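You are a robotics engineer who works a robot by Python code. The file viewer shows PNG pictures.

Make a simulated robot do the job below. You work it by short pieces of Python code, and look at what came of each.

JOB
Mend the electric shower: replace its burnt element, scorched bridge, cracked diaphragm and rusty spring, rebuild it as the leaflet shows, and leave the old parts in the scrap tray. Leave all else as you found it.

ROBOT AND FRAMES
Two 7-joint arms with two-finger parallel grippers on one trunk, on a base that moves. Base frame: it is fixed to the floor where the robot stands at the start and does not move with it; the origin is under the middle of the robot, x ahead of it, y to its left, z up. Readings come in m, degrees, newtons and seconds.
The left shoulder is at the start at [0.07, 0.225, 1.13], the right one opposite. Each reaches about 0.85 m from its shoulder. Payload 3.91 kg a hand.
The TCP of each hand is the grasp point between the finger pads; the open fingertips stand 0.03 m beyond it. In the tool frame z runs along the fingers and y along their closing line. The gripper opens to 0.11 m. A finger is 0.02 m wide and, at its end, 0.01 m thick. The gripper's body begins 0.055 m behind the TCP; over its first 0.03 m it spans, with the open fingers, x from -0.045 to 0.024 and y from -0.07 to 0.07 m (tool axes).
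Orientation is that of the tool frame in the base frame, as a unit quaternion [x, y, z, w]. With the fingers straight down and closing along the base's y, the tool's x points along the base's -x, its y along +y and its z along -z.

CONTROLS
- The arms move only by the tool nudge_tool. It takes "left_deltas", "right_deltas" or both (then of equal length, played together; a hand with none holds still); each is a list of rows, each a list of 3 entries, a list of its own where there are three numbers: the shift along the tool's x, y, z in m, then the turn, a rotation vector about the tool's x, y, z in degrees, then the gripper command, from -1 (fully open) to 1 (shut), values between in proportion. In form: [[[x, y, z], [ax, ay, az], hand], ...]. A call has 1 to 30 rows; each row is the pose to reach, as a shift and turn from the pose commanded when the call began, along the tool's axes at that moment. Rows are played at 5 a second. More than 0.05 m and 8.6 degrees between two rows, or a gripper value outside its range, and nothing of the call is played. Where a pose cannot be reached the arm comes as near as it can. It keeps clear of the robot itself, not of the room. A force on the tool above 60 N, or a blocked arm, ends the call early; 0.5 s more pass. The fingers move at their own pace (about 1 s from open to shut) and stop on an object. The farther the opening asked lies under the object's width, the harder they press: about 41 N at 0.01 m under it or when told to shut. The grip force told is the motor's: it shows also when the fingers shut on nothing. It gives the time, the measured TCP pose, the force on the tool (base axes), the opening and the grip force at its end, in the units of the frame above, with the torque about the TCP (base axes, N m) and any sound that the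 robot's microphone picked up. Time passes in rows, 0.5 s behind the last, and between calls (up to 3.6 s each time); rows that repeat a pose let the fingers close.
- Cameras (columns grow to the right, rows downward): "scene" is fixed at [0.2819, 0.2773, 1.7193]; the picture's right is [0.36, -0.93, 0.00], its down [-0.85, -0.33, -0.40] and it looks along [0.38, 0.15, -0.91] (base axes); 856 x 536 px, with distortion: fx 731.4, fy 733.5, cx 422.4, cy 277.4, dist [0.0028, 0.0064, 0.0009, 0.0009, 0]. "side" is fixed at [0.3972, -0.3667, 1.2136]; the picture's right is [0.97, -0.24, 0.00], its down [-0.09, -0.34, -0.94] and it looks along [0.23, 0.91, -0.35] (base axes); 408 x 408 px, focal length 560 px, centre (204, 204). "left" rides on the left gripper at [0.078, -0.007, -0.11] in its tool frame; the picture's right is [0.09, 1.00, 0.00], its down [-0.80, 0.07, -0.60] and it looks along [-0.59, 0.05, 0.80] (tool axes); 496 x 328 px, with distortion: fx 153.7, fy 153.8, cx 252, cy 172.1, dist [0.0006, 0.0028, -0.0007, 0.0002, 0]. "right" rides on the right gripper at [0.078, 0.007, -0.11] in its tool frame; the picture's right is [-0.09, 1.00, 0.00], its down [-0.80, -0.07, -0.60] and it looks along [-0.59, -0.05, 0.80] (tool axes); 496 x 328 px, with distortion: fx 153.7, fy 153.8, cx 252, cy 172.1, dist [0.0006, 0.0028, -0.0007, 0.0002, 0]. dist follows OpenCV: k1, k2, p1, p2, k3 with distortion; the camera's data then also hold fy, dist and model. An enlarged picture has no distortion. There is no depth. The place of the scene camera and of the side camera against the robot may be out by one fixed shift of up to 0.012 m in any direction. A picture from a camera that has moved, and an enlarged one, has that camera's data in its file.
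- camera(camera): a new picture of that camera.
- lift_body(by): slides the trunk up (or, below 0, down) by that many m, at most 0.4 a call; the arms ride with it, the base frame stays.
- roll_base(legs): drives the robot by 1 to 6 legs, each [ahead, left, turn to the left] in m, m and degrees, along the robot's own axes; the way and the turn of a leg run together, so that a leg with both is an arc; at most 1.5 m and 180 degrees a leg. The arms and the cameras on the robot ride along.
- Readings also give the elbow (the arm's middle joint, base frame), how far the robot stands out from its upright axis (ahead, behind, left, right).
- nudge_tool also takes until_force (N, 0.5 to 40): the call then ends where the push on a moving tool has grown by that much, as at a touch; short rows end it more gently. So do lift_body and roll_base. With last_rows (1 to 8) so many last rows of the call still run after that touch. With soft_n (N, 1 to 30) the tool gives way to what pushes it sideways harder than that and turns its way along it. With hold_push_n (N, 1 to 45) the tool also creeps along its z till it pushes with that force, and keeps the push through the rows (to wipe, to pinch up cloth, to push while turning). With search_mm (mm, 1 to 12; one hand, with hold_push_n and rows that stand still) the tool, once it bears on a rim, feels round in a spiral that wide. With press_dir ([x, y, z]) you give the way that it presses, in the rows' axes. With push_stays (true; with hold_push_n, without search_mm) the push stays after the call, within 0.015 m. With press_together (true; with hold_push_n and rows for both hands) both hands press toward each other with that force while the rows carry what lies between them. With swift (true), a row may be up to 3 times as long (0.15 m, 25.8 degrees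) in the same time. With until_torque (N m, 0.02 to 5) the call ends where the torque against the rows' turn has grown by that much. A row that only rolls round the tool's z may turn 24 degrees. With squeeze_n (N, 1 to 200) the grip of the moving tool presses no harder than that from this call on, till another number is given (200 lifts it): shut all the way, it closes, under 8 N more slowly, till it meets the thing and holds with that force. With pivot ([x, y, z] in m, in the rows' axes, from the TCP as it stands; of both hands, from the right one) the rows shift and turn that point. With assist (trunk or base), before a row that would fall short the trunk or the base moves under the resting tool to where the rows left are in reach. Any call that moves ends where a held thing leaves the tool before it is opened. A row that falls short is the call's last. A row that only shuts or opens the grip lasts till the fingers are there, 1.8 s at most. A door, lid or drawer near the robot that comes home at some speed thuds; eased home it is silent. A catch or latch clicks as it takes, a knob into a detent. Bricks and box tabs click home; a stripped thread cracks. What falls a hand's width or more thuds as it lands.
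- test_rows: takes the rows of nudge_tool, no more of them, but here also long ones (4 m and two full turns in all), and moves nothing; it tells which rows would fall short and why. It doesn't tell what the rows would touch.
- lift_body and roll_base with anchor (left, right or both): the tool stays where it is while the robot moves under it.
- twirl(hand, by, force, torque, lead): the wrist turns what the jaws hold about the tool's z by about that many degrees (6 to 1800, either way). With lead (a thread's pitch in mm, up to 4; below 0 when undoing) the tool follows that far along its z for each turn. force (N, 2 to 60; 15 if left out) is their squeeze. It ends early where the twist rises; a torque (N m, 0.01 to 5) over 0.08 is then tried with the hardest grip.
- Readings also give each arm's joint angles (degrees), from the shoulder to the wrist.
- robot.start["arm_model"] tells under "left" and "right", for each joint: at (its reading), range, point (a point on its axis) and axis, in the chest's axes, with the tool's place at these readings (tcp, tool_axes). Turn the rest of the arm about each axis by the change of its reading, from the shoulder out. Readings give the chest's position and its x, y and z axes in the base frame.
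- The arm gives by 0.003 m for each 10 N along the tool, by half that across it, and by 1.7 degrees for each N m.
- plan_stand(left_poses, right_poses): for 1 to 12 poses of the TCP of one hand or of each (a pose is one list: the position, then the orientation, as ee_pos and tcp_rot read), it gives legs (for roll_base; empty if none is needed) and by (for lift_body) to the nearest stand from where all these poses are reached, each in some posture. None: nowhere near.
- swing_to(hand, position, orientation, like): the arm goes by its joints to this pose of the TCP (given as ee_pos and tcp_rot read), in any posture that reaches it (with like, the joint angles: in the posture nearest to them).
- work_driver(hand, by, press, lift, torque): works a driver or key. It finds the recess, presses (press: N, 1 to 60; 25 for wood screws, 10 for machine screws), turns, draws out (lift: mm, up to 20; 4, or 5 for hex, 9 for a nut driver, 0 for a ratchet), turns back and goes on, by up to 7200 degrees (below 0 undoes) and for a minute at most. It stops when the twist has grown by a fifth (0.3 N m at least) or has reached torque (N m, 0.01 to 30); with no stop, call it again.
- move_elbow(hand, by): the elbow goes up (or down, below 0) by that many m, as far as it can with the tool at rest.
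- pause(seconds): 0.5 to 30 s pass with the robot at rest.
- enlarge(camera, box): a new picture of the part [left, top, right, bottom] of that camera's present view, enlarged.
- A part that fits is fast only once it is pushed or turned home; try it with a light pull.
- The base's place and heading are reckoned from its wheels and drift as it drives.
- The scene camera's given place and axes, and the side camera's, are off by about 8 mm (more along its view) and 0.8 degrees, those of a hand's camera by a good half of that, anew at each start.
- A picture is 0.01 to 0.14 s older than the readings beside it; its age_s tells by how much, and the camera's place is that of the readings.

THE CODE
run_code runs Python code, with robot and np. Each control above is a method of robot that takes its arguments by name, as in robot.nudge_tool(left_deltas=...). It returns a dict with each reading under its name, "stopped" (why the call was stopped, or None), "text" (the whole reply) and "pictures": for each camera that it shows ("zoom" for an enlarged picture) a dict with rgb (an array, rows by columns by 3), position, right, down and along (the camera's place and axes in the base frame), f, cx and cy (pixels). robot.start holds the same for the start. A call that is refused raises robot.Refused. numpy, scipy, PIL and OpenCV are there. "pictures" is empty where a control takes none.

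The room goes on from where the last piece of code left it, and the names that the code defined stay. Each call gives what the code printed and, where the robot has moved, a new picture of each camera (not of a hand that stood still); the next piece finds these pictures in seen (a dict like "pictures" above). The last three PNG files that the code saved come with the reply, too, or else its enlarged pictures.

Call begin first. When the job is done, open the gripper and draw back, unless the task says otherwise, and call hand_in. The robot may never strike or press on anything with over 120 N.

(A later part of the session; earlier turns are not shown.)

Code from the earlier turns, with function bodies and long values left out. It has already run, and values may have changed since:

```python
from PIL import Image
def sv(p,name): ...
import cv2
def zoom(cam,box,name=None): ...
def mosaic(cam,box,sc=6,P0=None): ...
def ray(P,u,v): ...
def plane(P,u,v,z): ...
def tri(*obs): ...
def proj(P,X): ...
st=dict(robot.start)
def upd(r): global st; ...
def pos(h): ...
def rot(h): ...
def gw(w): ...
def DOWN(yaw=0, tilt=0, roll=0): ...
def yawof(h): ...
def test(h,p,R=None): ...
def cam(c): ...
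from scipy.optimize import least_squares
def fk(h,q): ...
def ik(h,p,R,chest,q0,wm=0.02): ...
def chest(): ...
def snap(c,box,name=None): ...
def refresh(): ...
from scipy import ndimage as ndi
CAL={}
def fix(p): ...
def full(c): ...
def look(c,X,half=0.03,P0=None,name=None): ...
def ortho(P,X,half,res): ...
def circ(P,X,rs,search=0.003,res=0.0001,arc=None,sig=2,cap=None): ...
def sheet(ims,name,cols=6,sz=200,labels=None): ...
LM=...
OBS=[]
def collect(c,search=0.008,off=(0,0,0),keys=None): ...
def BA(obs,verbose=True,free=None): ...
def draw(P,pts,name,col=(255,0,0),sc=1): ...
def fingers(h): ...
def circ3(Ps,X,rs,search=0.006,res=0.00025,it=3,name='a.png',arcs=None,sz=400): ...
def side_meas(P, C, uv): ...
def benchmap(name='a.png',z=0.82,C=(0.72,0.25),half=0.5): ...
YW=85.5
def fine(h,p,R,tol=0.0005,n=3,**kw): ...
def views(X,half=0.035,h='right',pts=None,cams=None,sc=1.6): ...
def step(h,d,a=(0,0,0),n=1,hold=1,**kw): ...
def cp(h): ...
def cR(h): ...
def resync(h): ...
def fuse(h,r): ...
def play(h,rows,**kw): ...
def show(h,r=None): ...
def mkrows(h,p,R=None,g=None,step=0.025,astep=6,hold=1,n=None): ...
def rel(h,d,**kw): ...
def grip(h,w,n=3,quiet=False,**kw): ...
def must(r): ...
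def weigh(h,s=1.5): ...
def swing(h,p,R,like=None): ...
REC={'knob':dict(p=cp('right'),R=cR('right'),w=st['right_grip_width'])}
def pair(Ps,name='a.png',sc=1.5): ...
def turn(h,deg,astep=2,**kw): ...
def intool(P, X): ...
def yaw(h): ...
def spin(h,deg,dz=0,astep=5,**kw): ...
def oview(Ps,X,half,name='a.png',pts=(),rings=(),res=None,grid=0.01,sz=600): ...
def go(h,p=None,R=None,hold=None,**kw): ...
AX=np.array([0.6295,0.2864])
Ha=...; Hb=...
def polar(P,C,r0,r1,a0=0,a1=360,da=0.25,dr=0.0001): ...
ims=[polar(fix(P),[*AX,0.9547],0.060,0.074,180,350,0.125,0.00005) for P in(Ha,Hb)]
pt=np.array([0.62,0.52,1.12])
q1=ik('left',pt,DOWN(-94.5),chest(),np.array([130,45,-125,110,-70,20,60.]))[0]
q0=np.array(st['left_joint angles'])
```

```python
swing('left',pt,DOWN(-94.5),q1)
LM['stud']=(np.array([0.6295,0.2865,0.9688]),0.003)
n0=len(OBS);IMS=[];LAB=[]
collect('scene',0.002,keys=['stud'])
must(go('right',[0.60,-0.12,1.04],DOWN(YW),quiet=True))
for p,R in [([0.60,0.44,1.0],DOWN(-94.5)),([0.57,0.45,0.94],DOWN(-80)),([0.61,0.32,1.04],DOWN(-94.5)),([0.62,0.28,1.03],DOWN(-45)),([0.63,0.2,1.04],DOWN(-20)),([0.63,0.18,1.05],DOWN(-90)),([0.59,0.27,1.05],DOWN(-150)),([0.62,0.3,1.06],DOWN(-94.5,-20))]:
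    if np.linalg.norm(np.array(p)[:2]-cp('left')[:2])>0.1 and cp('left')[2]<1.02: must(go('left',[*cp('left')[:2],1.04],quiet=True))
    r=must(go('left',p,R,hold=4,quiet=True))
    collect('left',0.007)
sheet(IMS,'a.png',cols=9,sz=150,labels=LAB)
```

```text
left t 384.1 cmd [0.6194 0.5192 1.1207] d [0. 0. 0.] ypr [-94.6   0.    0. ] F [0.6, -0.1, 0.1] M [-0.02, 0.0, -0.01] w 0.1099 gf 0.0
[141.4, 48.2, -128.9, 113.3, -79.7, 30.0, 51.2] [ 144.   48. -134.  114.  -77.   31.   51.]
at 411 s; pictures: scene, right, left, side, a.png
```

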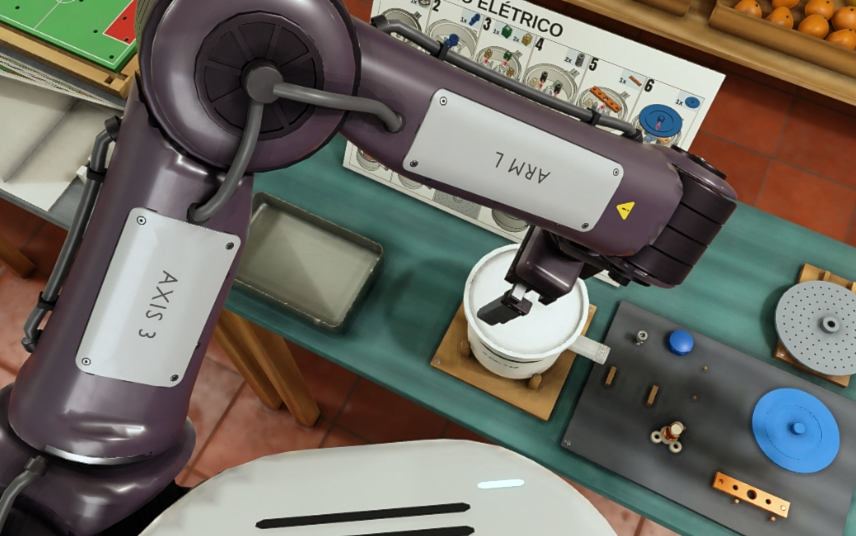

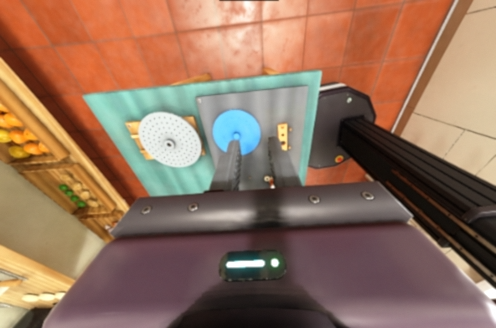

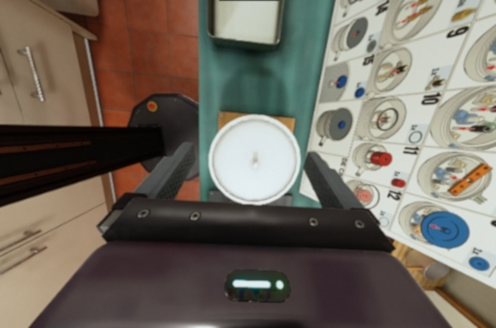

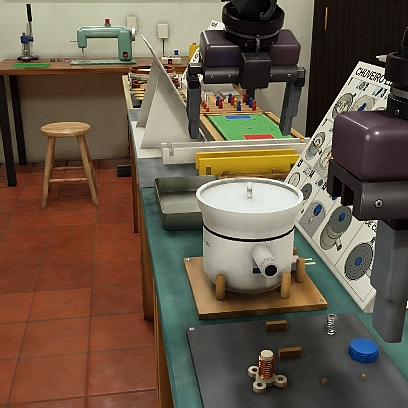

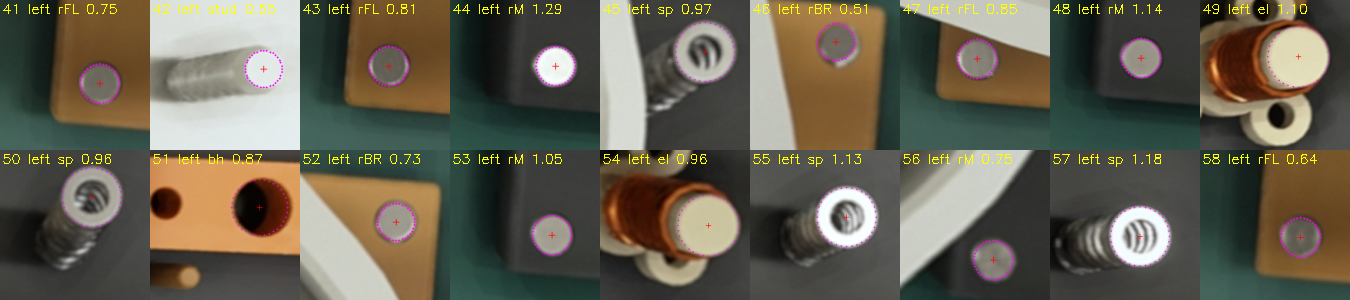

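```python
lo=[o for o in OBS if o['c']=='left']
def resl(x):
    CAL['left']=x.copy();out=[]
    for o in lo:
        oo,dd=ray(fix(o['P']),*o['uv']);out.append(np.cross(dd,LM[o['k']][0]-oo)*1000)
    return np.r_[np.concatenate(out),x/np.array([.005]*3+[.009]*3)*0.6]
s=least_squares(resl,np.zeros(6),loss='soft_l1',x_scale=0.001);e=resl(s.x)
print(s.x[:3]*1e3,np.degrees(s.x[3:]),np.linalg.norm(e[:-6].reshape(-1,3),axis=1).round(1))
must(go('left',[*AX,1.02],DOWN(-94.5),w=0.026,hold=5))
P=look('side',pos('left')+[0,0,-0.03],0.04);a=draw(P,fingers('left'),None,sc=1.5)
P=look('left',pos('left')+[0,0,-0.03],0.03);b=draw(P,np.r_[fingers('left'),[LM['stud'][0]]],None,sc=612/P['rgb'].shape[0])
Image.fromarray(np.hstack([a[:612],b[:612]])).save('a.png')
```

```text
[-1.117  -4.8206  2.2001] [0.1032 0.2201 0.3406] [0.3 0.4 0.3 0.5 0.2 0.3 0.3 0.3 0.3 0.6 0.2 0.3 0.6 0.8 1.1 1.  0.1 0.7]
left t 413.2 cmd [0.6294 0.2861 1.0199] d [-0.2 -1.3 -0.5] ypr [-94.6   0.    0. ] F [-0.9, 0.1, 0.0] M [0.01, 0.01, -0.01] w 0.0256 gf 0.1
at 413 s; pictures: scene, left, side, a.png
```

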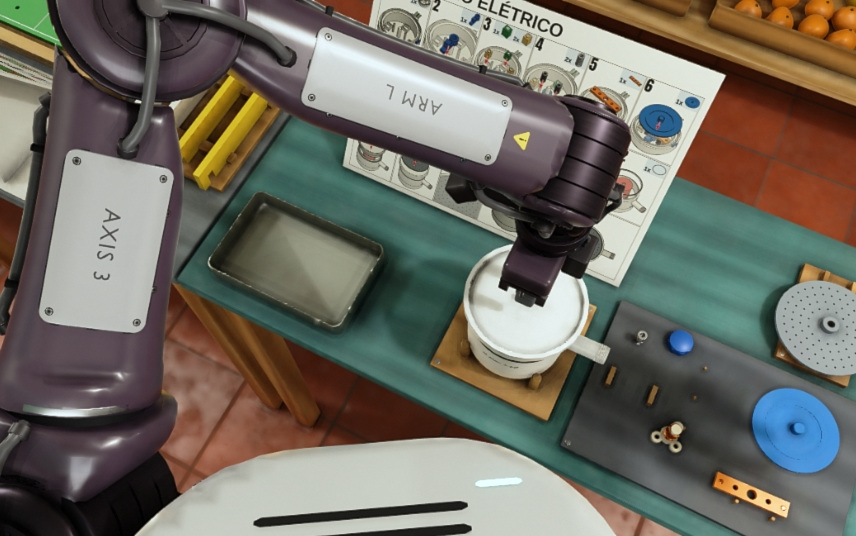

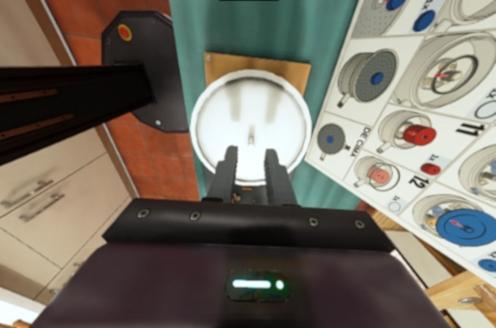

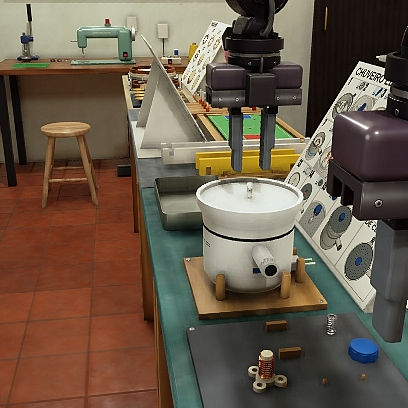

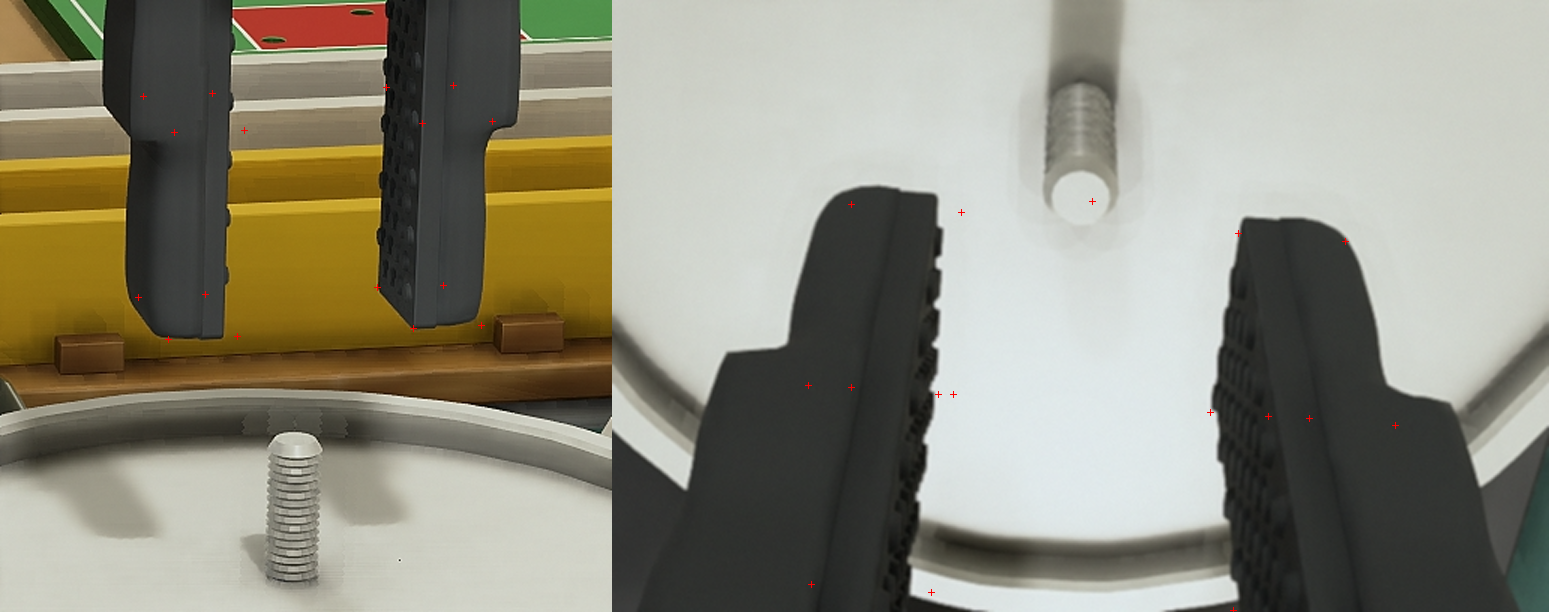

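```python
must(go('right',[0.62,0.10,1.0],DOWN(YW,20),w=0.045,quiet=True))
Xp=np.array([0.622,0.182,0.893])
Ps=look('side',Xp,0.03);Ph=look('right',Xp,0.03);Pc=look('scene',Xp,0.03)
ims=[draw(P,[Xp],None,sc=500/P['rgb'].shape[0])[:500] for P in(Ps,Ph)];print([500/P['rgb'].shape[0] for P in(Ps,Ph)],ims[0].shape)
Image.fromarray(np.hstack(ims)).save('a.png')
```

```text
[1.2254901960784315, 1.5432098765432098] (500, 500, 3)
at 416 s; pictures: scene, right, side, a.png
```

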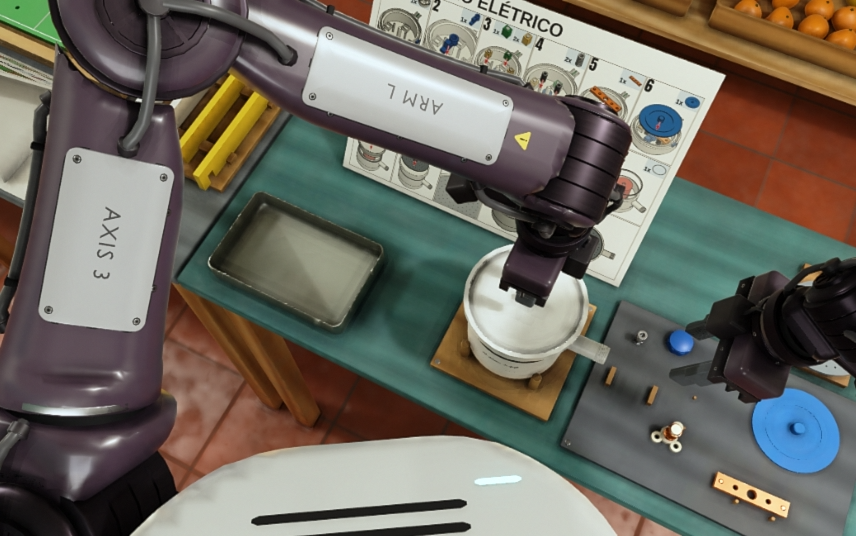

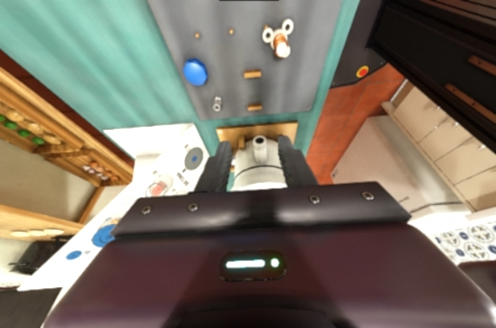

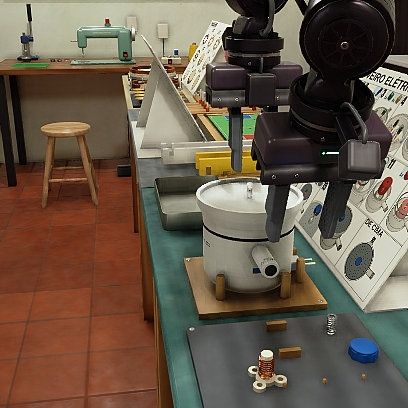

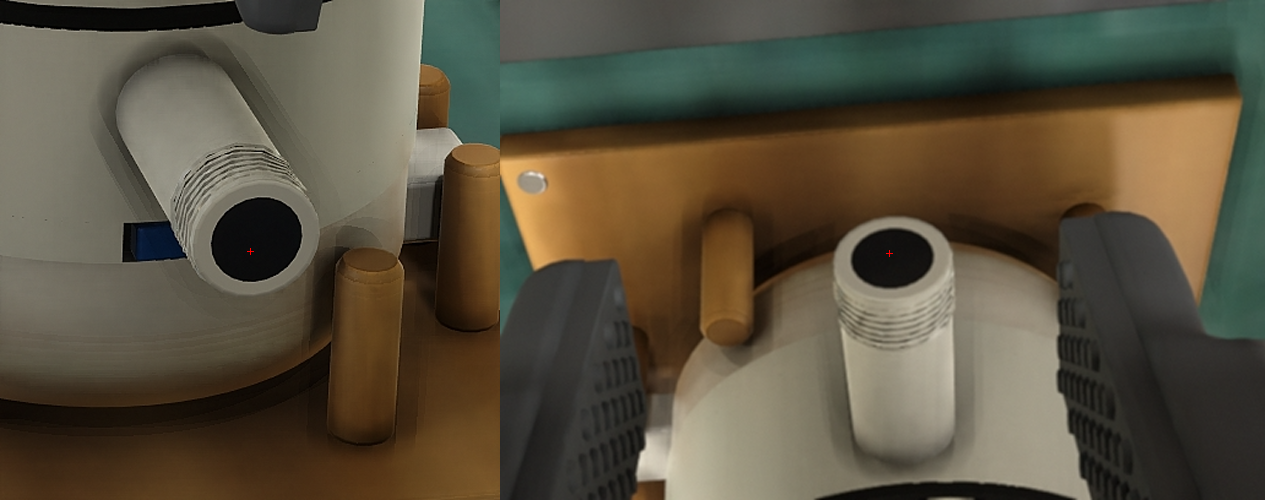

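```python
must(go('right',[0.62,-0.10,1.04],DOWN(YW),quiet=True))
YL=YW-180
must(go('left',[*AX,0.99],DOWN(YL),w=0.094,hold=5,step=0.01))
r=go('left',[*AX,0.975],step=0.001,until_force=3)
zc=cp('left')[2]
rel('left',[0,0,-0.0035],step=0.001);weigh('left',1)
hb=[170,45,340,157]
Ha=fix(snap('left',hb))
for k in range(5):
    r=turn('left',2,astep=1,until_torque=0.8)
    if r['stopped']: break
weigh('left',1)
Hb=fix(snap('left',hb));pair([Ha,Hb],'b.png',1.4)
ims=[polar(P,[*AX,0.956],0.060,0.074,10,180,0.125,0.00005) for P in(Ha,Hb)]
Image.fromarray(np.vstack(ims)).save('a.png')
```

```text
left t 421.7 cmd [0.6295 0.2861 0.9901] d [ 0.2 -1.2  0.6] ypr [-94.6   0.1  -0.2] F [0.4, -0.2, -0.3] M [-0.01, 0.03, 0.0] w 0.0942 gf 0.0
left t 424.9 cmd [0.6295 0.2863 0.98  ] d [-0.   0.2  0. ] ypr [-94.6   0.1  -0.1] F [-0.7, -0.5, 0.2] M [-0.03, -0.01, -0.04] w 0.0938 gf 0.0
   > stopped in row 13 (left hand): the force on the tool changed by as much as was asked; the commanded pose now lies on the row's line, as far along as the tool got
left t 425.9 cmd [0.6295 0.2863 0.9765] d [-0.1  0.3  3.4] ypr [-94.6   0.2  -0. ] F [0.6, -0.9, 6.1] M [-0.01, -0.02, -0.04] w 0.0942 gf 0.0
left t 426.9 cmd [0.6295 0.2863 0.9765] d [-0.1  0.3  3.4] ypr [-94.6   0.2  -0. ] F [0.2, 0.4, 6.3] M [-0.03, -0.04, 0.0] w 0.0942 gf 0.0
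left t 427.6 cmd [0.6295 0.2863 0.9765] d [-0.1  0.2  3.4] ypr [-93.1   0.1  -0.1] F [-1.3, 0.7, 6.7] M [0.01, 0.03, -0.22] w 0.0942 gf 0.1
left t 428.3 cmd [0.6295 0.2863 0.9765] d [-0.3  0.1  3.4] ypr [-91.1   0.2  -0. ] F [0.0, -0.1, 8.2] M [-0.01, 0.03, -0.33] w 0.0942 gf 0.5
left t 429.0 cmd [0.6295 0.2863 0.9765] d [0.1 0.3 3.4] ypr [-89.2   0.1  -0.1] F [-0.5, 0.7, 10.5] M [0.07, 0.05, -0.28] w 0.0942 gf 0.0
left t 429.9 cmd [0.6295 0.2863 0.9765] d [-0.5  0.6  3.4] ypr [-87.1  -0.    0.2] F [0.2, 0.7, 9.0] M [-0.06, 0.03, -0.32] w 0.0941 gf 0.1
left t 430.6 cmd [0.6295 0.2863 0.9765] d [-0.5 -0.   3.4] ypr [-85.1   0.1   0.1] F [0.2, 1.0, 9.1] M [0.0, 0.04, -0.3] w 0.0944 gf 0.1
left t 431.6 cmd [0.6295 0.2863 0.9765] d [-0.5 -0.1  3.4] ypr [-85.    0.1   0.1] F [0.0, 1.0, 8.8] M [0.0, 0.04, -0.28] w 0.0944 gf 0.0
at 432 s; pictures: scene, right, left, side, b.png, a.png
```

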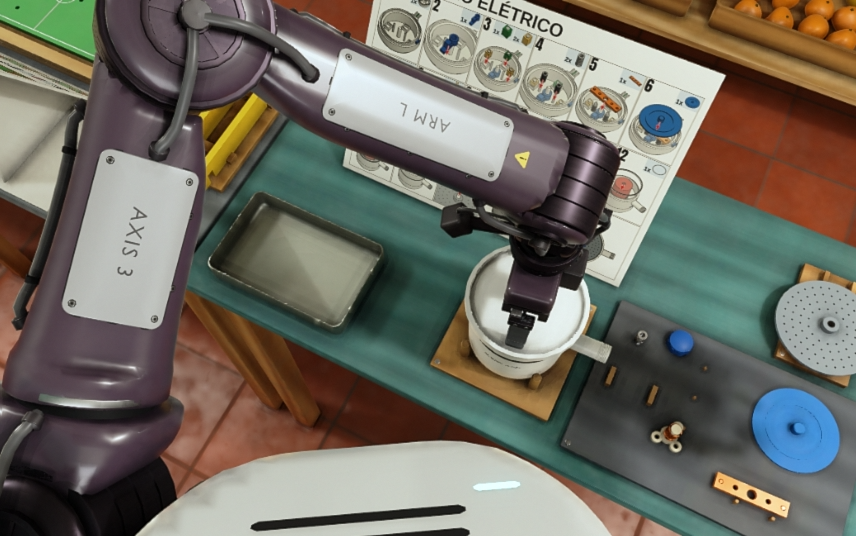

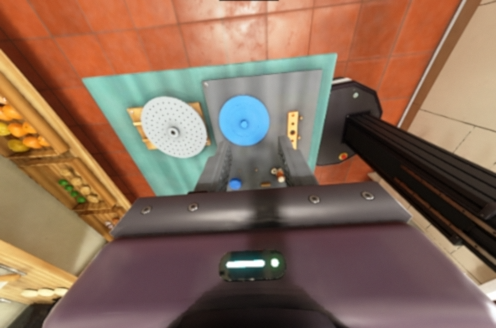

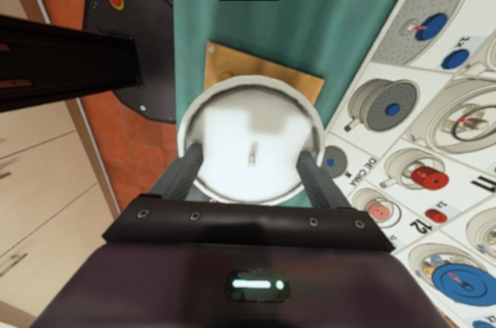

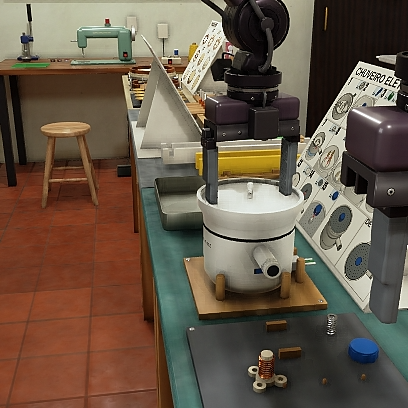

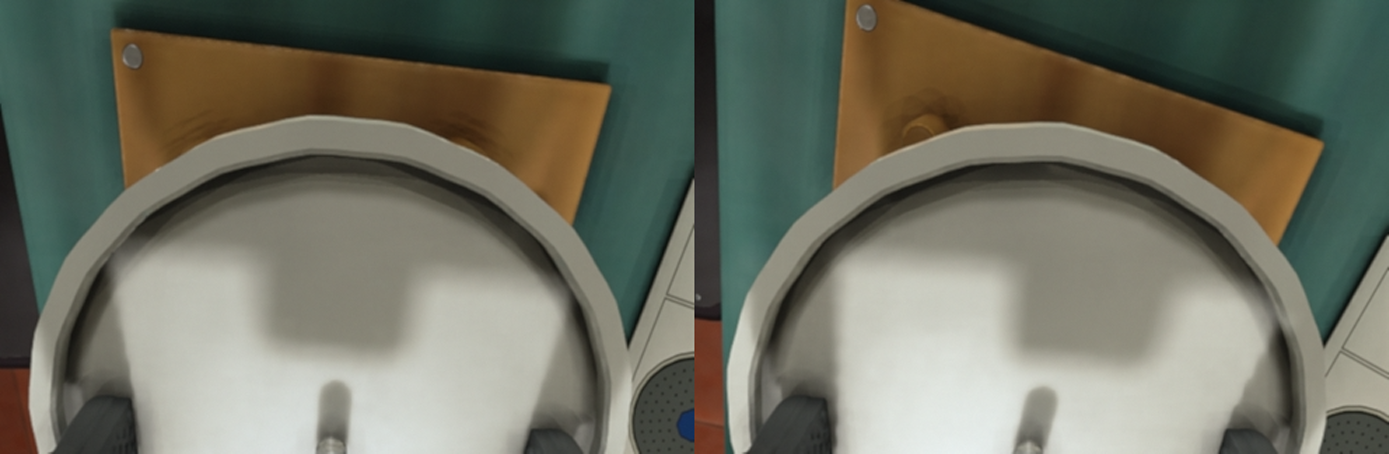

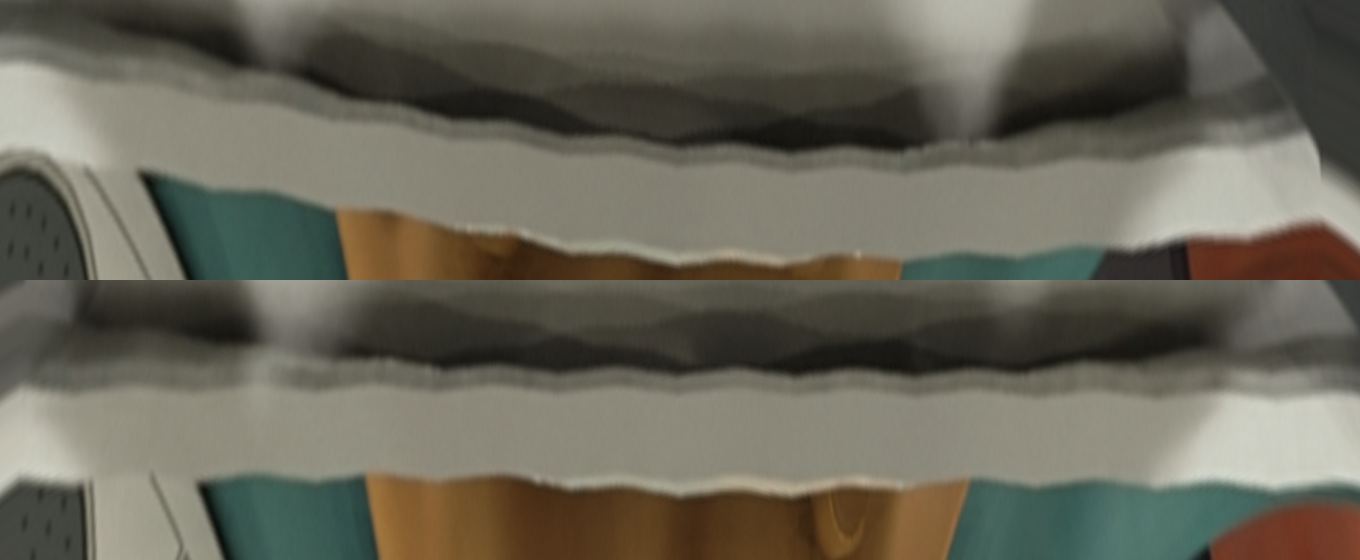

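```python
def facet(c):
    P=fix(snap(c,hb));C,r_,s,_=circ(P,[*AX,0.956],[0.071],0.004,0.0002,arc=(yaw(c)+110,yaw(c)+250))
    a0=yaw(c)+180-52.5;im=polar(P,C,0.068,0.074,a0,a0+105,0.125,0.00005).astype(float)
    g=np.abs(ndi.gaussian_filter(im,(2,2,0),order=(1,0,0))).sum(-1);e=g.argmax(0).astype(float);a=np.radians(a0+np.arange(len(e))*0.125)
    e=e-np.polyval(np.polyfit(a-a.mean(),e,3),a-a.mean());z=(np.clip(e,-8,8)*np.exp(24j*a)).mean()
    return np.degrees(np.angle(z))/24%15,abs(z),C
print(facet('left'))
rel('left',[0,0,-0.006],step=0.001);weigh('left',1)
for k in range(5):
    r=turn('left',2,astep=1,until_torque=0.8)
    print(facet('left'))
    if r['stopped'] or abs(r['left_moment'][2])>1.1: break
weigh('left',1)
```

```text
(np.float64(4.573745446370265), np.float64(1.440196877674437), array([0.6295, 0.2856, 0.956 ]))
left t 433.1 cmd [0.6295 0.2863 0.9705] d [-0.5 -0.   9.2] ypr [-84.9  -0.2  -0. ] F [-1.0, 1.2, 19.5] M [0.04, 0.16, -0.43] w 0.0944 gf 0.0
left t 434.1 cmd [0.6295 0.2863 0.9705] d [-0.5 -0.   9.2] ypr [-84.9  -0.2   0.2] F [-1.1, -0.8, 20.6] M [0.03, 0.14, -0.29] w 0.0944 gf 0.0
left t 435.2 cmd [0.6295 0.2863 0.9705] d [-0.4 -0.   9.2] ypr [-83.7  -0.1   0.1] F [0.5, 2.2, 20.2] M [0.11, 0.17, -0.66] w 0.0944 gf 0.4
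(np.float64(4.830882844959074), np.float64(1.3437573879948952), array([0.6291, 0.2856, 0.956 ]))
left t 435.9 cmd [0.6295 0.2863 0.9705] d [-0.1 -0.2  9.6] ypr [-82.   0.   0.] F [-2.6, 0.2, 20.0] M [0.01, 0.1, -0.74] w 0.0944 gf 0.0
(np.float64(4.873123710807771), np.float64(1.3275179946061733), array([0.6301, 0.2858, 0.956 ]))
left t 436.6 cmd [0.6295 0.2863 0.9705] d [-0.  -0.4  9.6] ypr [-79.9  -0.1  -0.1] F [-0.9, 2.0, 22.6] M [0.05, 0.1, -0.81] w 0.094 gf 0.1
(np.float64(4.323436439331649), np.float64(1.5086791114873574), array([0.6271, 0.2848, 0.956 ]))
left t 437.5 cmd [0.6295 0.2863 0.9705] d [ 0.1 -0.5  9.7] ypr [-78.   -0.1  -0.1] F [-1.6, 1.2, 20.9] M [0.06, 0.09, -0.71] w 0.094 gf 0.0
(np.float64(5.903854115661865), np.float64(1.5103928035404248), array([0.6295, 0.2848, 0.956 ]))
left t 438.2 cmd [0.6295 0.2863 0.9705] d [-0.1 -0.   9.6] ypr [-75.9  -0.1   0.1] F [-0.2, 0.0, 19.6] M [0.04, 0.13, -0.73] w 0.0941 gf 0.1
(np.float64(5.791429104014629), np.float64(1.4370695464117884), array([0.6293, 0.285 , 0.956 ]))
left t 439.2 cmd [0.6295 0.2863 0.9705] d [-0.1 -0.   9.5] ypr [-75.8  -0.1   0.1] F [-0.6, 0.3, 21.0] M [0.03, 0.1, -0.68] w 0.0941 gf 0.1
at 439 s; pictures: scene, left, side, 613_zoom.png, 615_zoom.png, 617_zoom.png
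```

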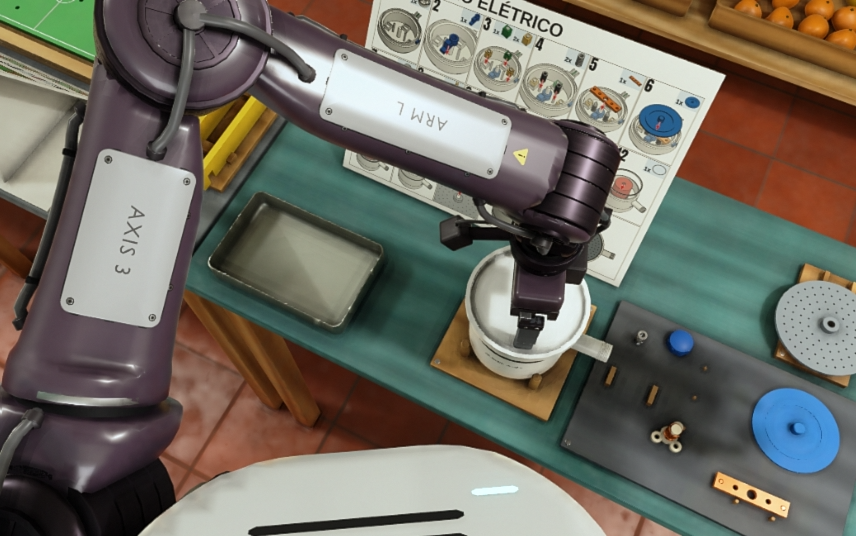

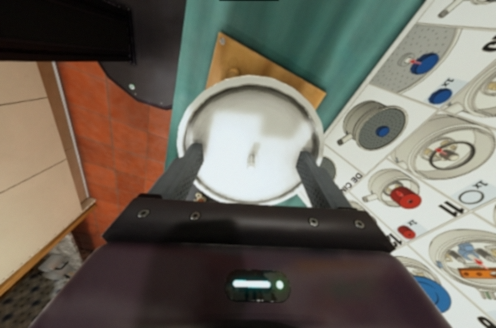

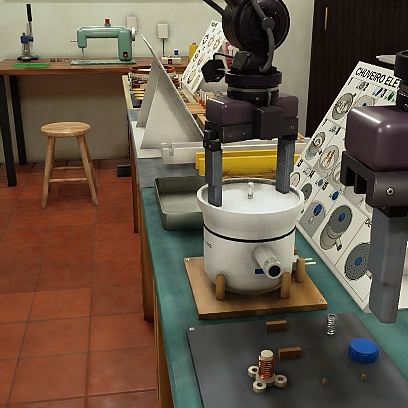

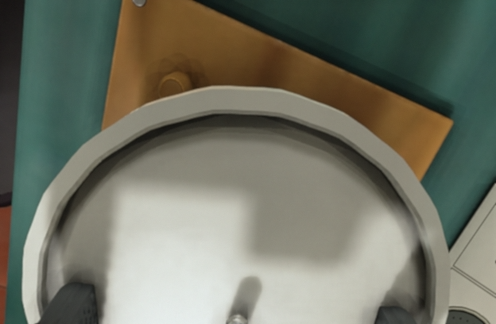

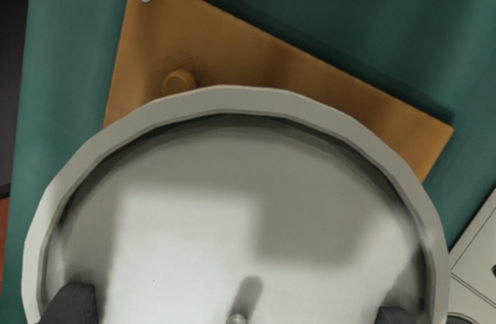

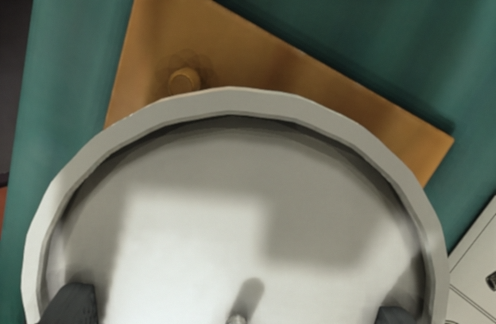

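```python
def pipe_end():
    P=look('side',[0.622,0.181,0.895],0.02);im=P['rgb'].astype(float).mean(-1)
    m=ndi.binary_opening(im<0.3*np.median(im[150:260,150:260].max(0)),iterations=6);l,n=ndi.label(m);best=None
    for i in range(1,n+1):
        yy,xx=np.nonzero(l==i)
        if 2500<len(yy)<7000 and abs(np.ptp(yy)-np.ptp(xx))<15: 
            d=np.hypot(xx.mean()-204,yy.mean()-204)
            if best is None or d<best[0]: best=(d,xx.mean(),yy.mean())
    o,d=ray(P,*best[1:]);return o+d*(0.181-o[1])/d[1]
print(pipe_end())
for k in range(4):
    r=turn('left',-1.2,astep=1.2,quiet=True);pe=pipe_end();print(pe,r['left_moment'])
    if pe[0]<0.6232: break
must(go('left',[*AX,0.99],step=0.002));print(pipe_end())
must(go('left',[*AX,1.01],DOWN(YL),w=0.026,hold=5));views([*AX,0.96],0.03,h='left')
```

```text
[0.6271 0.181  0.8943]
[0.6269 0.181  0.8944] [0.01, 0.18, -0.11]
[0.6258 0.181  0.8944] [0.06, 0.13, 0.23]
[0.6246 0.181  0.8946] [0.0, 0.13, 0.26]
[0.6231 0.181  0.895 ] [0.08, 0.13, 0.57]
left t 443.9 cmd [0.6298 0.2864 0.9904] d [ 1.  -0.1  1.1] ypr [-79.3  -0.1   0.1] F [1.1, 0.0, 0.4] M [0.01, 0.01, -0.03] w 0.0941 gf 0.1
[0.623  0.181  0.8951]
left t 445.8 cmd [0.6295 0.2866 1.0101] d [0.2 0.9 0.6] ypr [-94.1   0.2  -0.2] F [-0.2, -0.4, -0.1] M [-0.01, 0.01, -0.02] w 0.0263 gf 0.0
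at 446 s; pictures: scene, left, side, v.png
```

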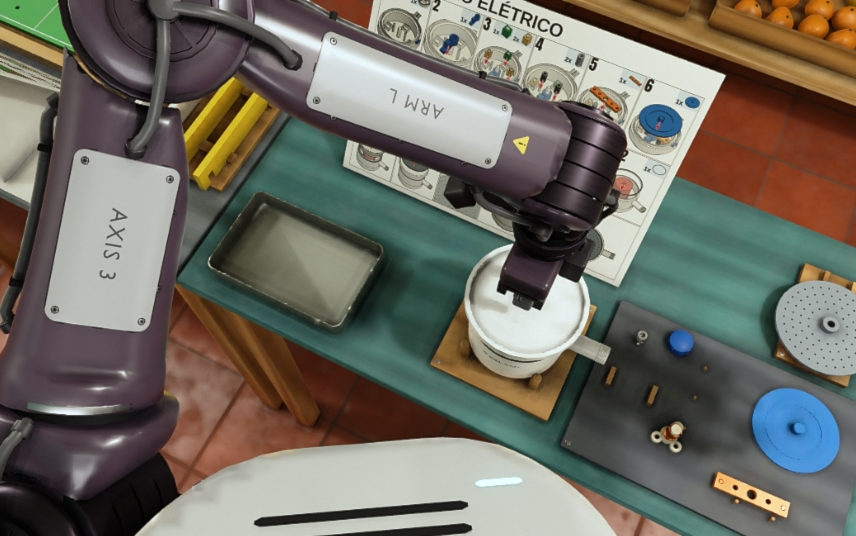

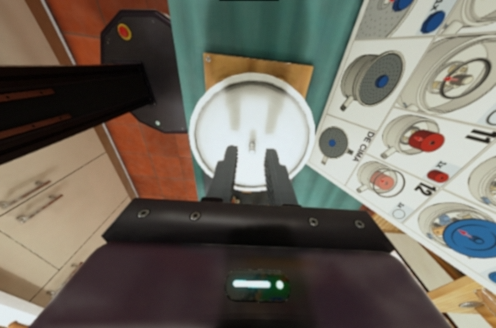

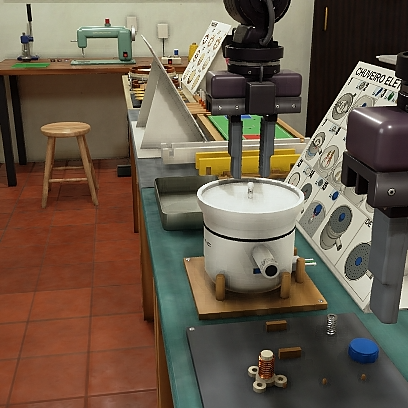

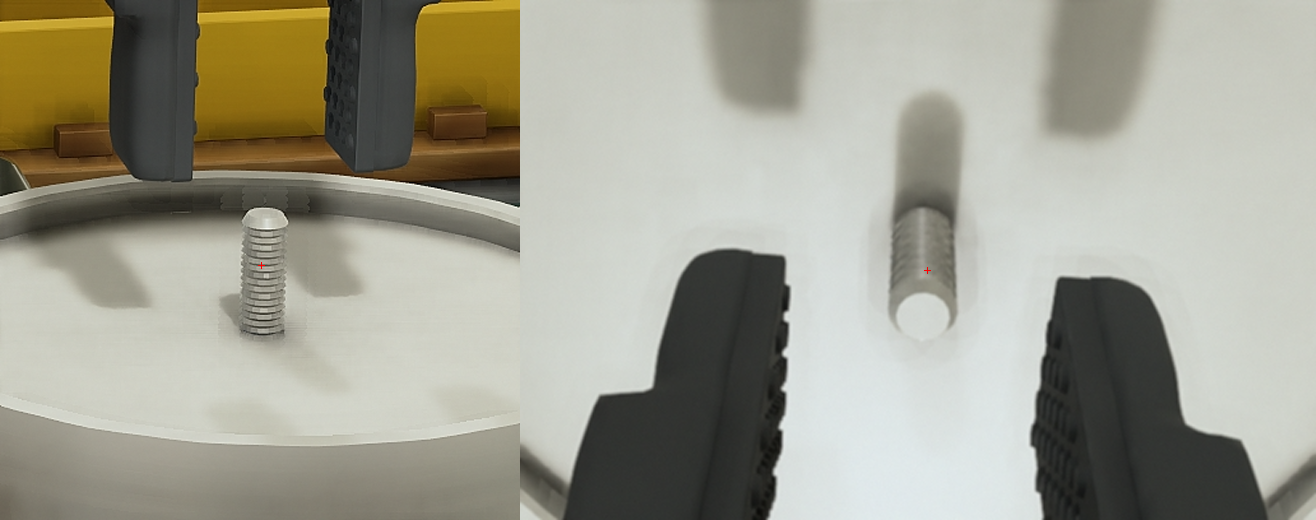

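```python
u=np.array([np.cos(np.radians(266.2)),np.sin(np.radians(266.2)),0])
Rp=DOWN(86.2,32)
gp=np.array([0.6296,0.2860,0.896])+u*0.087
tp=gp-Rp.apply([0,0,0.015]);pre=tp-Rp.apply([0,0,0.05])
print(tp,pre,test('right',tp,Rp))
must(go('right',pre+[0,-0.03,0.04],Rp,w=0.04,quiet=True))
must(go('right',pre,Rp));
must(go('right',tp,Rp,step=0.005,until_force=4))
print(st['right_joint angles'])
views(gp,0.035)
```

```text
[0.6233 0.1913 0.9087] [0.6216 0.1648 0.9511] every row is in reach
right t 450.2 cmd [0.6212 0.1655 0.9508] d [-0.9  2.  -1. ] ypr [ 86.4 -31.9  -0.1] F [-0.5, 0.4, 0.1] M [0.01, 0.0, 0.02] w 0.04 gf 0.2
right t 453.0 cmd [0.6233 0.1916 0.9088] d [0.1 1.6 0.4] ypr [ 86.4 -31.9  -0.1] F [-0.5, 0.5, 0.2] M [0.03, -0.02, -0.02] w 0.04 gf 0.0
[96.9, 47.7, -120.8, 112.0, -35.0, 7.7, 66.8]
at 453 s; pictures: scene, right, side, v.png
```

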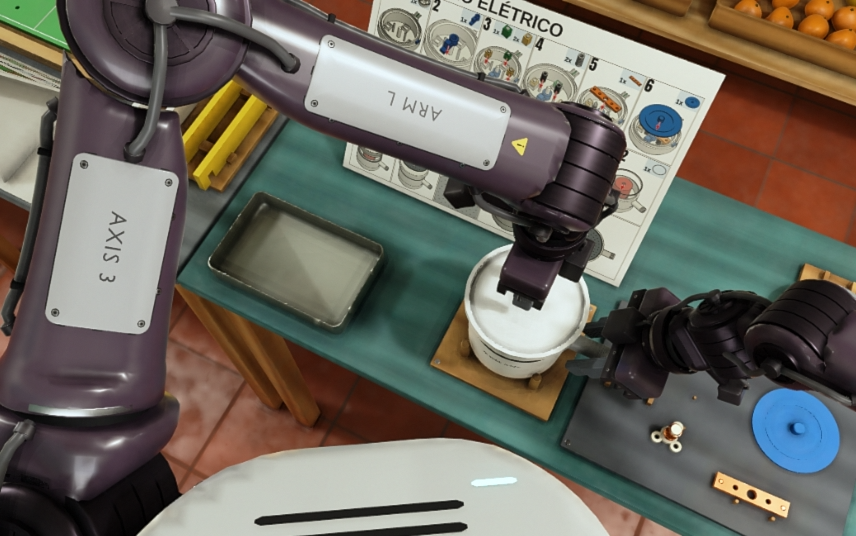

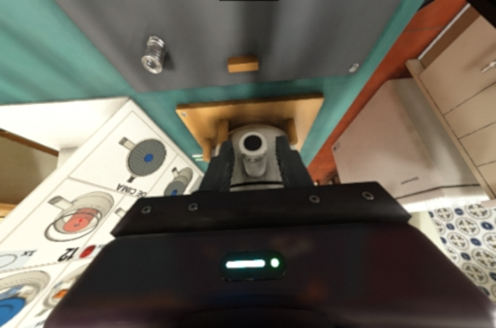

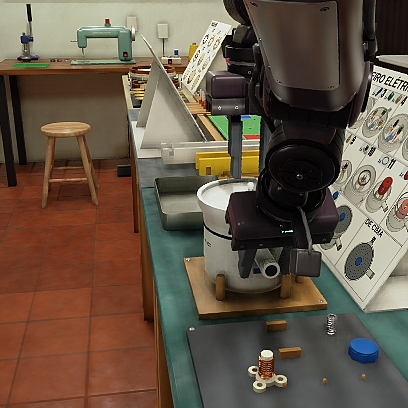

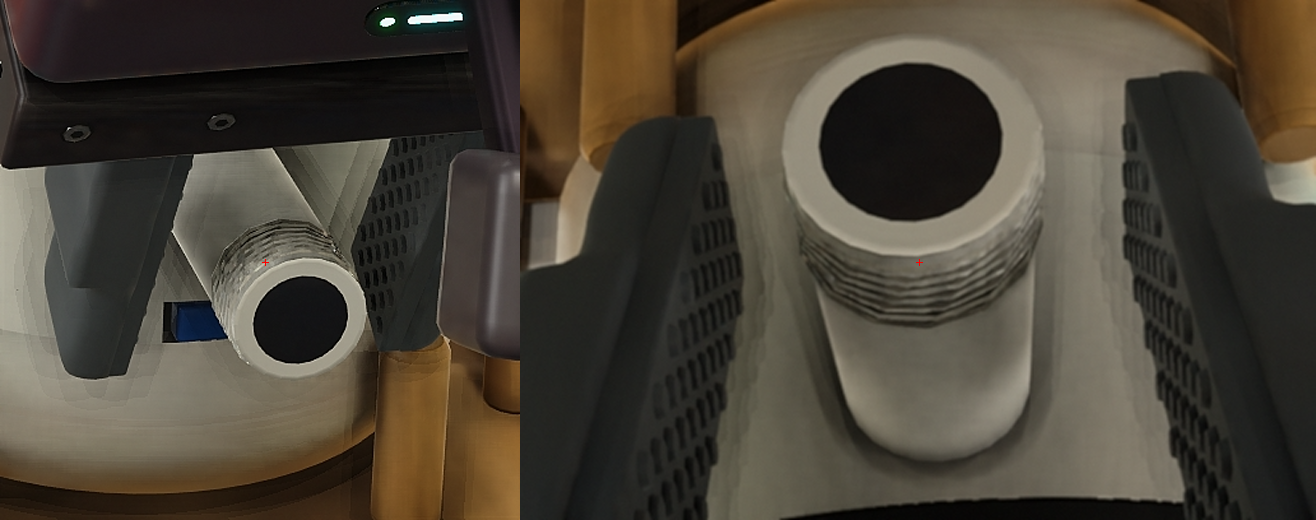

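```python
grip('right',0.0,squeeze_n=200)
must(go('left',[0.6298,0.2856,1.01],DOWN(YL-90),astep=7))
must(go('left',[0.6298,0.2856,0.981],DOWN(YL-90),step=0.004,until_force=4))
views([*AX,0.96],0.03,cams=['left','scene'])
grip('left',0.0,squeeze_n=200);weigh('left',1);show('right')
REC['spreaderL']=dict(p=cp('left'),R=cR('left'))
```

```text
right t 454.2 cmd [0.6235 0.192  0.909 ] d [0.7 1.4 0.5] ypr [ 86.4 -32.    0. ] F [-0.3, 0.4, 0.9] M [0.0, 0.01, -0.02] w 0.0202 gf 41.1
left t 457.4 cmd [0.6299 0.2856 1.0101] d [0.6 0.1 0.3] ypr [175.4   0.1  -0. ] F [-0.2, -0.8, 0.7] M [-0.02, 0.01, 0.0] w 0.0263 gf 0.0
left t 459.4 cmd [0.6299 0.2856 0.981 ] d [0.5 0.  0.1] ypr [175.5   0.    0.1] F [0.4, -0.7, -0.2] M [-0.01, -0.02, -0.03] w 0.0263 gf 0.0
left t 460.6 cmd [0.6299 0.2855 0.981 ] d [-0.  -0.3 -0.3] ypr [175.5   0.1  -0. ] F [0.5, -0.6, 0.7] M [0.0, -0.05, 0.05] w 0.0063 gf 41.0
left t 461.6 cmd [0.6299 0.2855 0.981 ] d [-0.  -0.3 -0.3] ypr [175.5   0.1  -0. ] F [1.6, -1.3, 0.0] M [-0.02, 0.01, 0.02] w 0.0063 gf 41.3
right t 461.6 cmd [0.6235 0.192  0.909 ] d [0.6 1.5 0.6] ypr [ 86.4 -32.   -0.2] F [-0.3, 1.4, -0.3] M [-0.01, -0.06, -0.04] w 0.0202 gf 41.0
at 462 s; pictures: scene, right, left, side, v.png
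```

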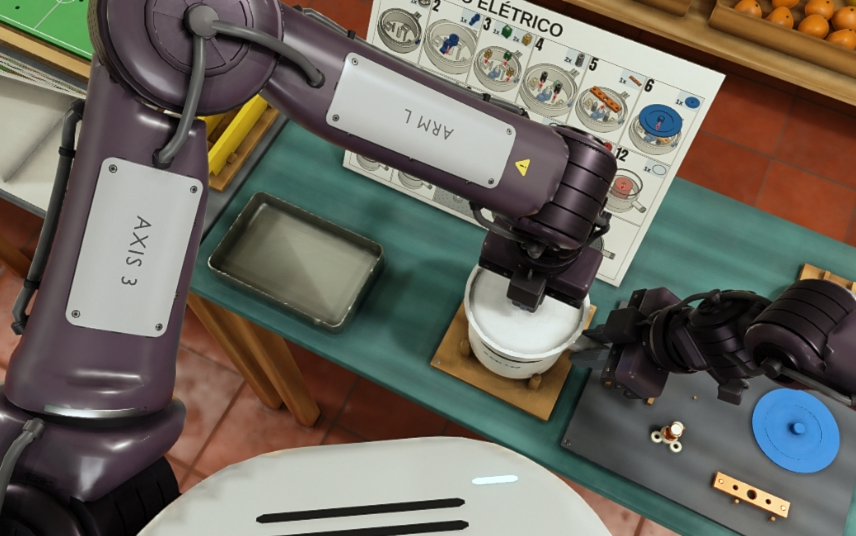

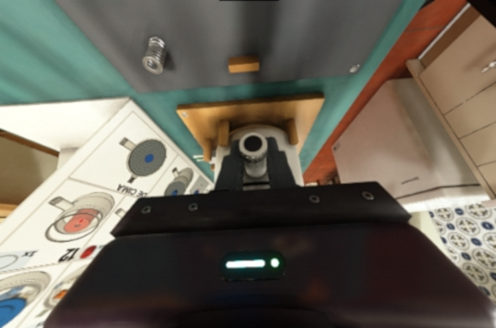

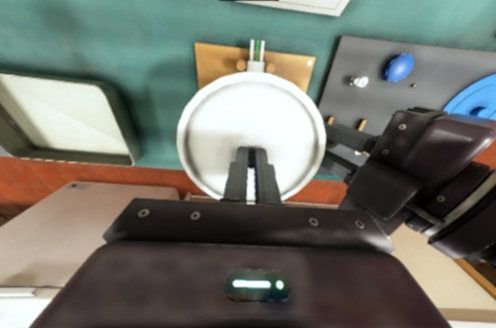

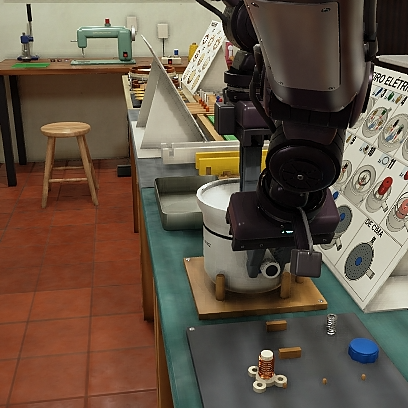

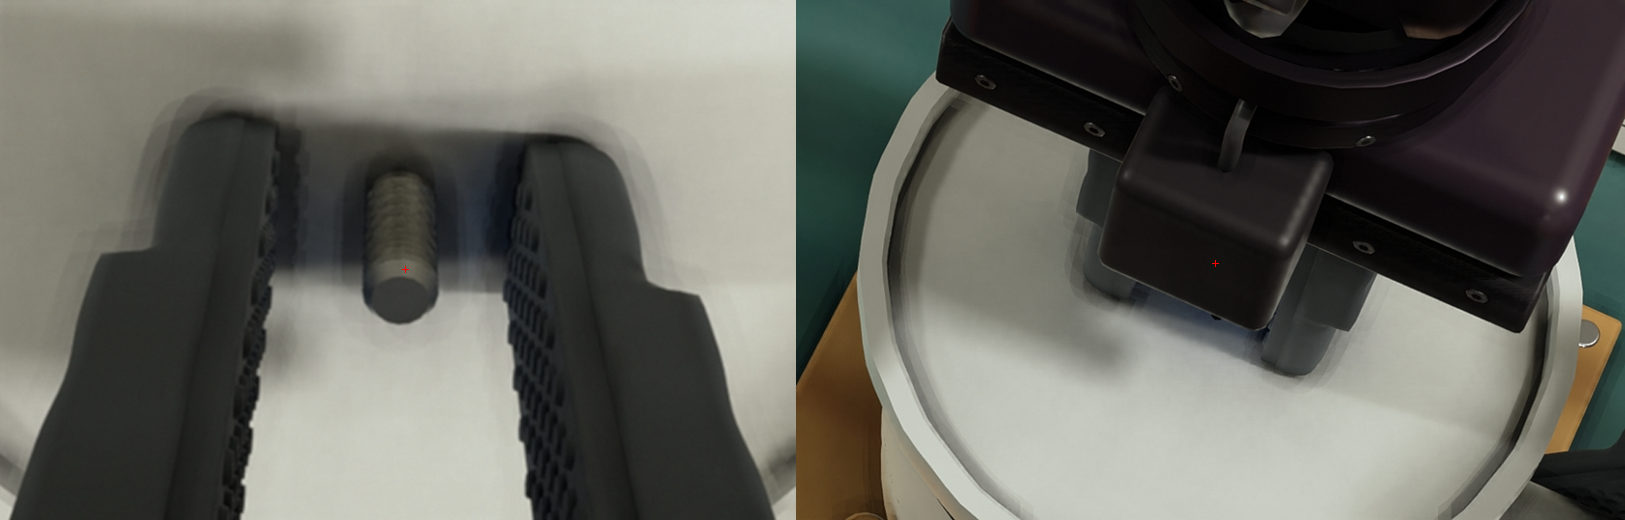

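```python
def both(): 
    print('  L',((pos('left')-cp('left'))*1e3).round(1),st['left_force'],st['left_moment'],st['left_grip_width'],' R',((pos('right')-cp('right'))*1e3).round(1),st['right_force'],st['right_moment'])
    for l in st['text'].split('\n'):
        if 'sound' in l or 'click' in l or 'thud' in l or 'crack' in l or 'heard' in l: print('   >>',l)
sb=[180,165,320,305]
Pa=snap('side',sb);Ca=snap('scene',[420,220,620,400])
peak=0
for k in range(9):
    r=rel('left',[0,0,0.0015],step=0.0015,hold=2,quiet=True);both()
    f=-r['left_force'][2];peak=max(peak,f)
    if r['stopped'] or f>20 or f<peak-4: break
Pb=snap('side',sb);pair([Pa,Pb]);print(cp('left'))
```

```text
L [-0.  -0.4 -1.8] [0.4, 0.1, -3.1] [-0.02, -0.05, 0.03] 0.0063  R [0.6 1.5 0.5] [-0.3, 0.3, -0.7] [0.02, -0.02, 0.02]
  L [-0.  -0.6 -2.8] [-0.4, -0.3, -4.5] [0.01, -0.04, -0.01] 0.0063  R [1.  1.4 1. ] [0.0, -0.4, -0.2] [0.0, 0.06, -0.06]
  L [-0.  -0.6 -3.4] [0.6, -1.6, -6.6] [0.07, -0.02, 0.06] 0.0063  R [0.5 2.  1.2] [1.1, 1.8, 2.9] [0.05, -0.03, 0.0]
  L [-0.7 -0.3 -4.9] [0.6, -2.2, -11.5] [0.03, -0.02, 0.03] 0.0063  R [1.8 1.  2.5] [-1.9, 0.7, 3.3] [0.09, 0.05, -0.06]
  L [-0.8 -0.3 -6.1] [1.9, -2.6, -11.9] [0.06, -0.01, 0.0] 0.0063  R [1.7 1.  2.8] [-1.2, 0.9, 6.2] [0.1, -0.02, -0.08]
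  L [-0.9  0.9 -5.9] [1.9, -3.2, -15.6] [0.12, -0.05, 0.02] 0.0063  R [-0.4 -0.5  3.8] [-2.2, 0.9, 7.5] [0.13, 0.01, -0.07]
  L [-1.1 -0.3 -6.9] [1.9, -4.3, -16.9] [0.09, -0.04, -0.03] 0.0063  R [-0.5  0.5  3.9] [-1.6, -0.6, 10.2] [0.18, 0.06, -0.09]
  L [-1.2  0.3 -6.5] [0.7, -4.7, -19.9] [0.1, 0.0, 0.03] 0.0063  R [0.3 1.3 3.7] [-2.9, -0.3, 12.1] [0.19, 0.11, -0.11]
  L [-0.  -1.1 -7.9] [3.2, -5.2, -20.9] [0.12, -0.07, -0.01] 0.0063  R [0.7 1.5 4.2] [-2.7, -1.4, 13.2] [0.23, 0.09, -0.13]
[0.6299 0.2855 0.9945]
at 468 s; pictures: scene, right, left, side, a.png
```

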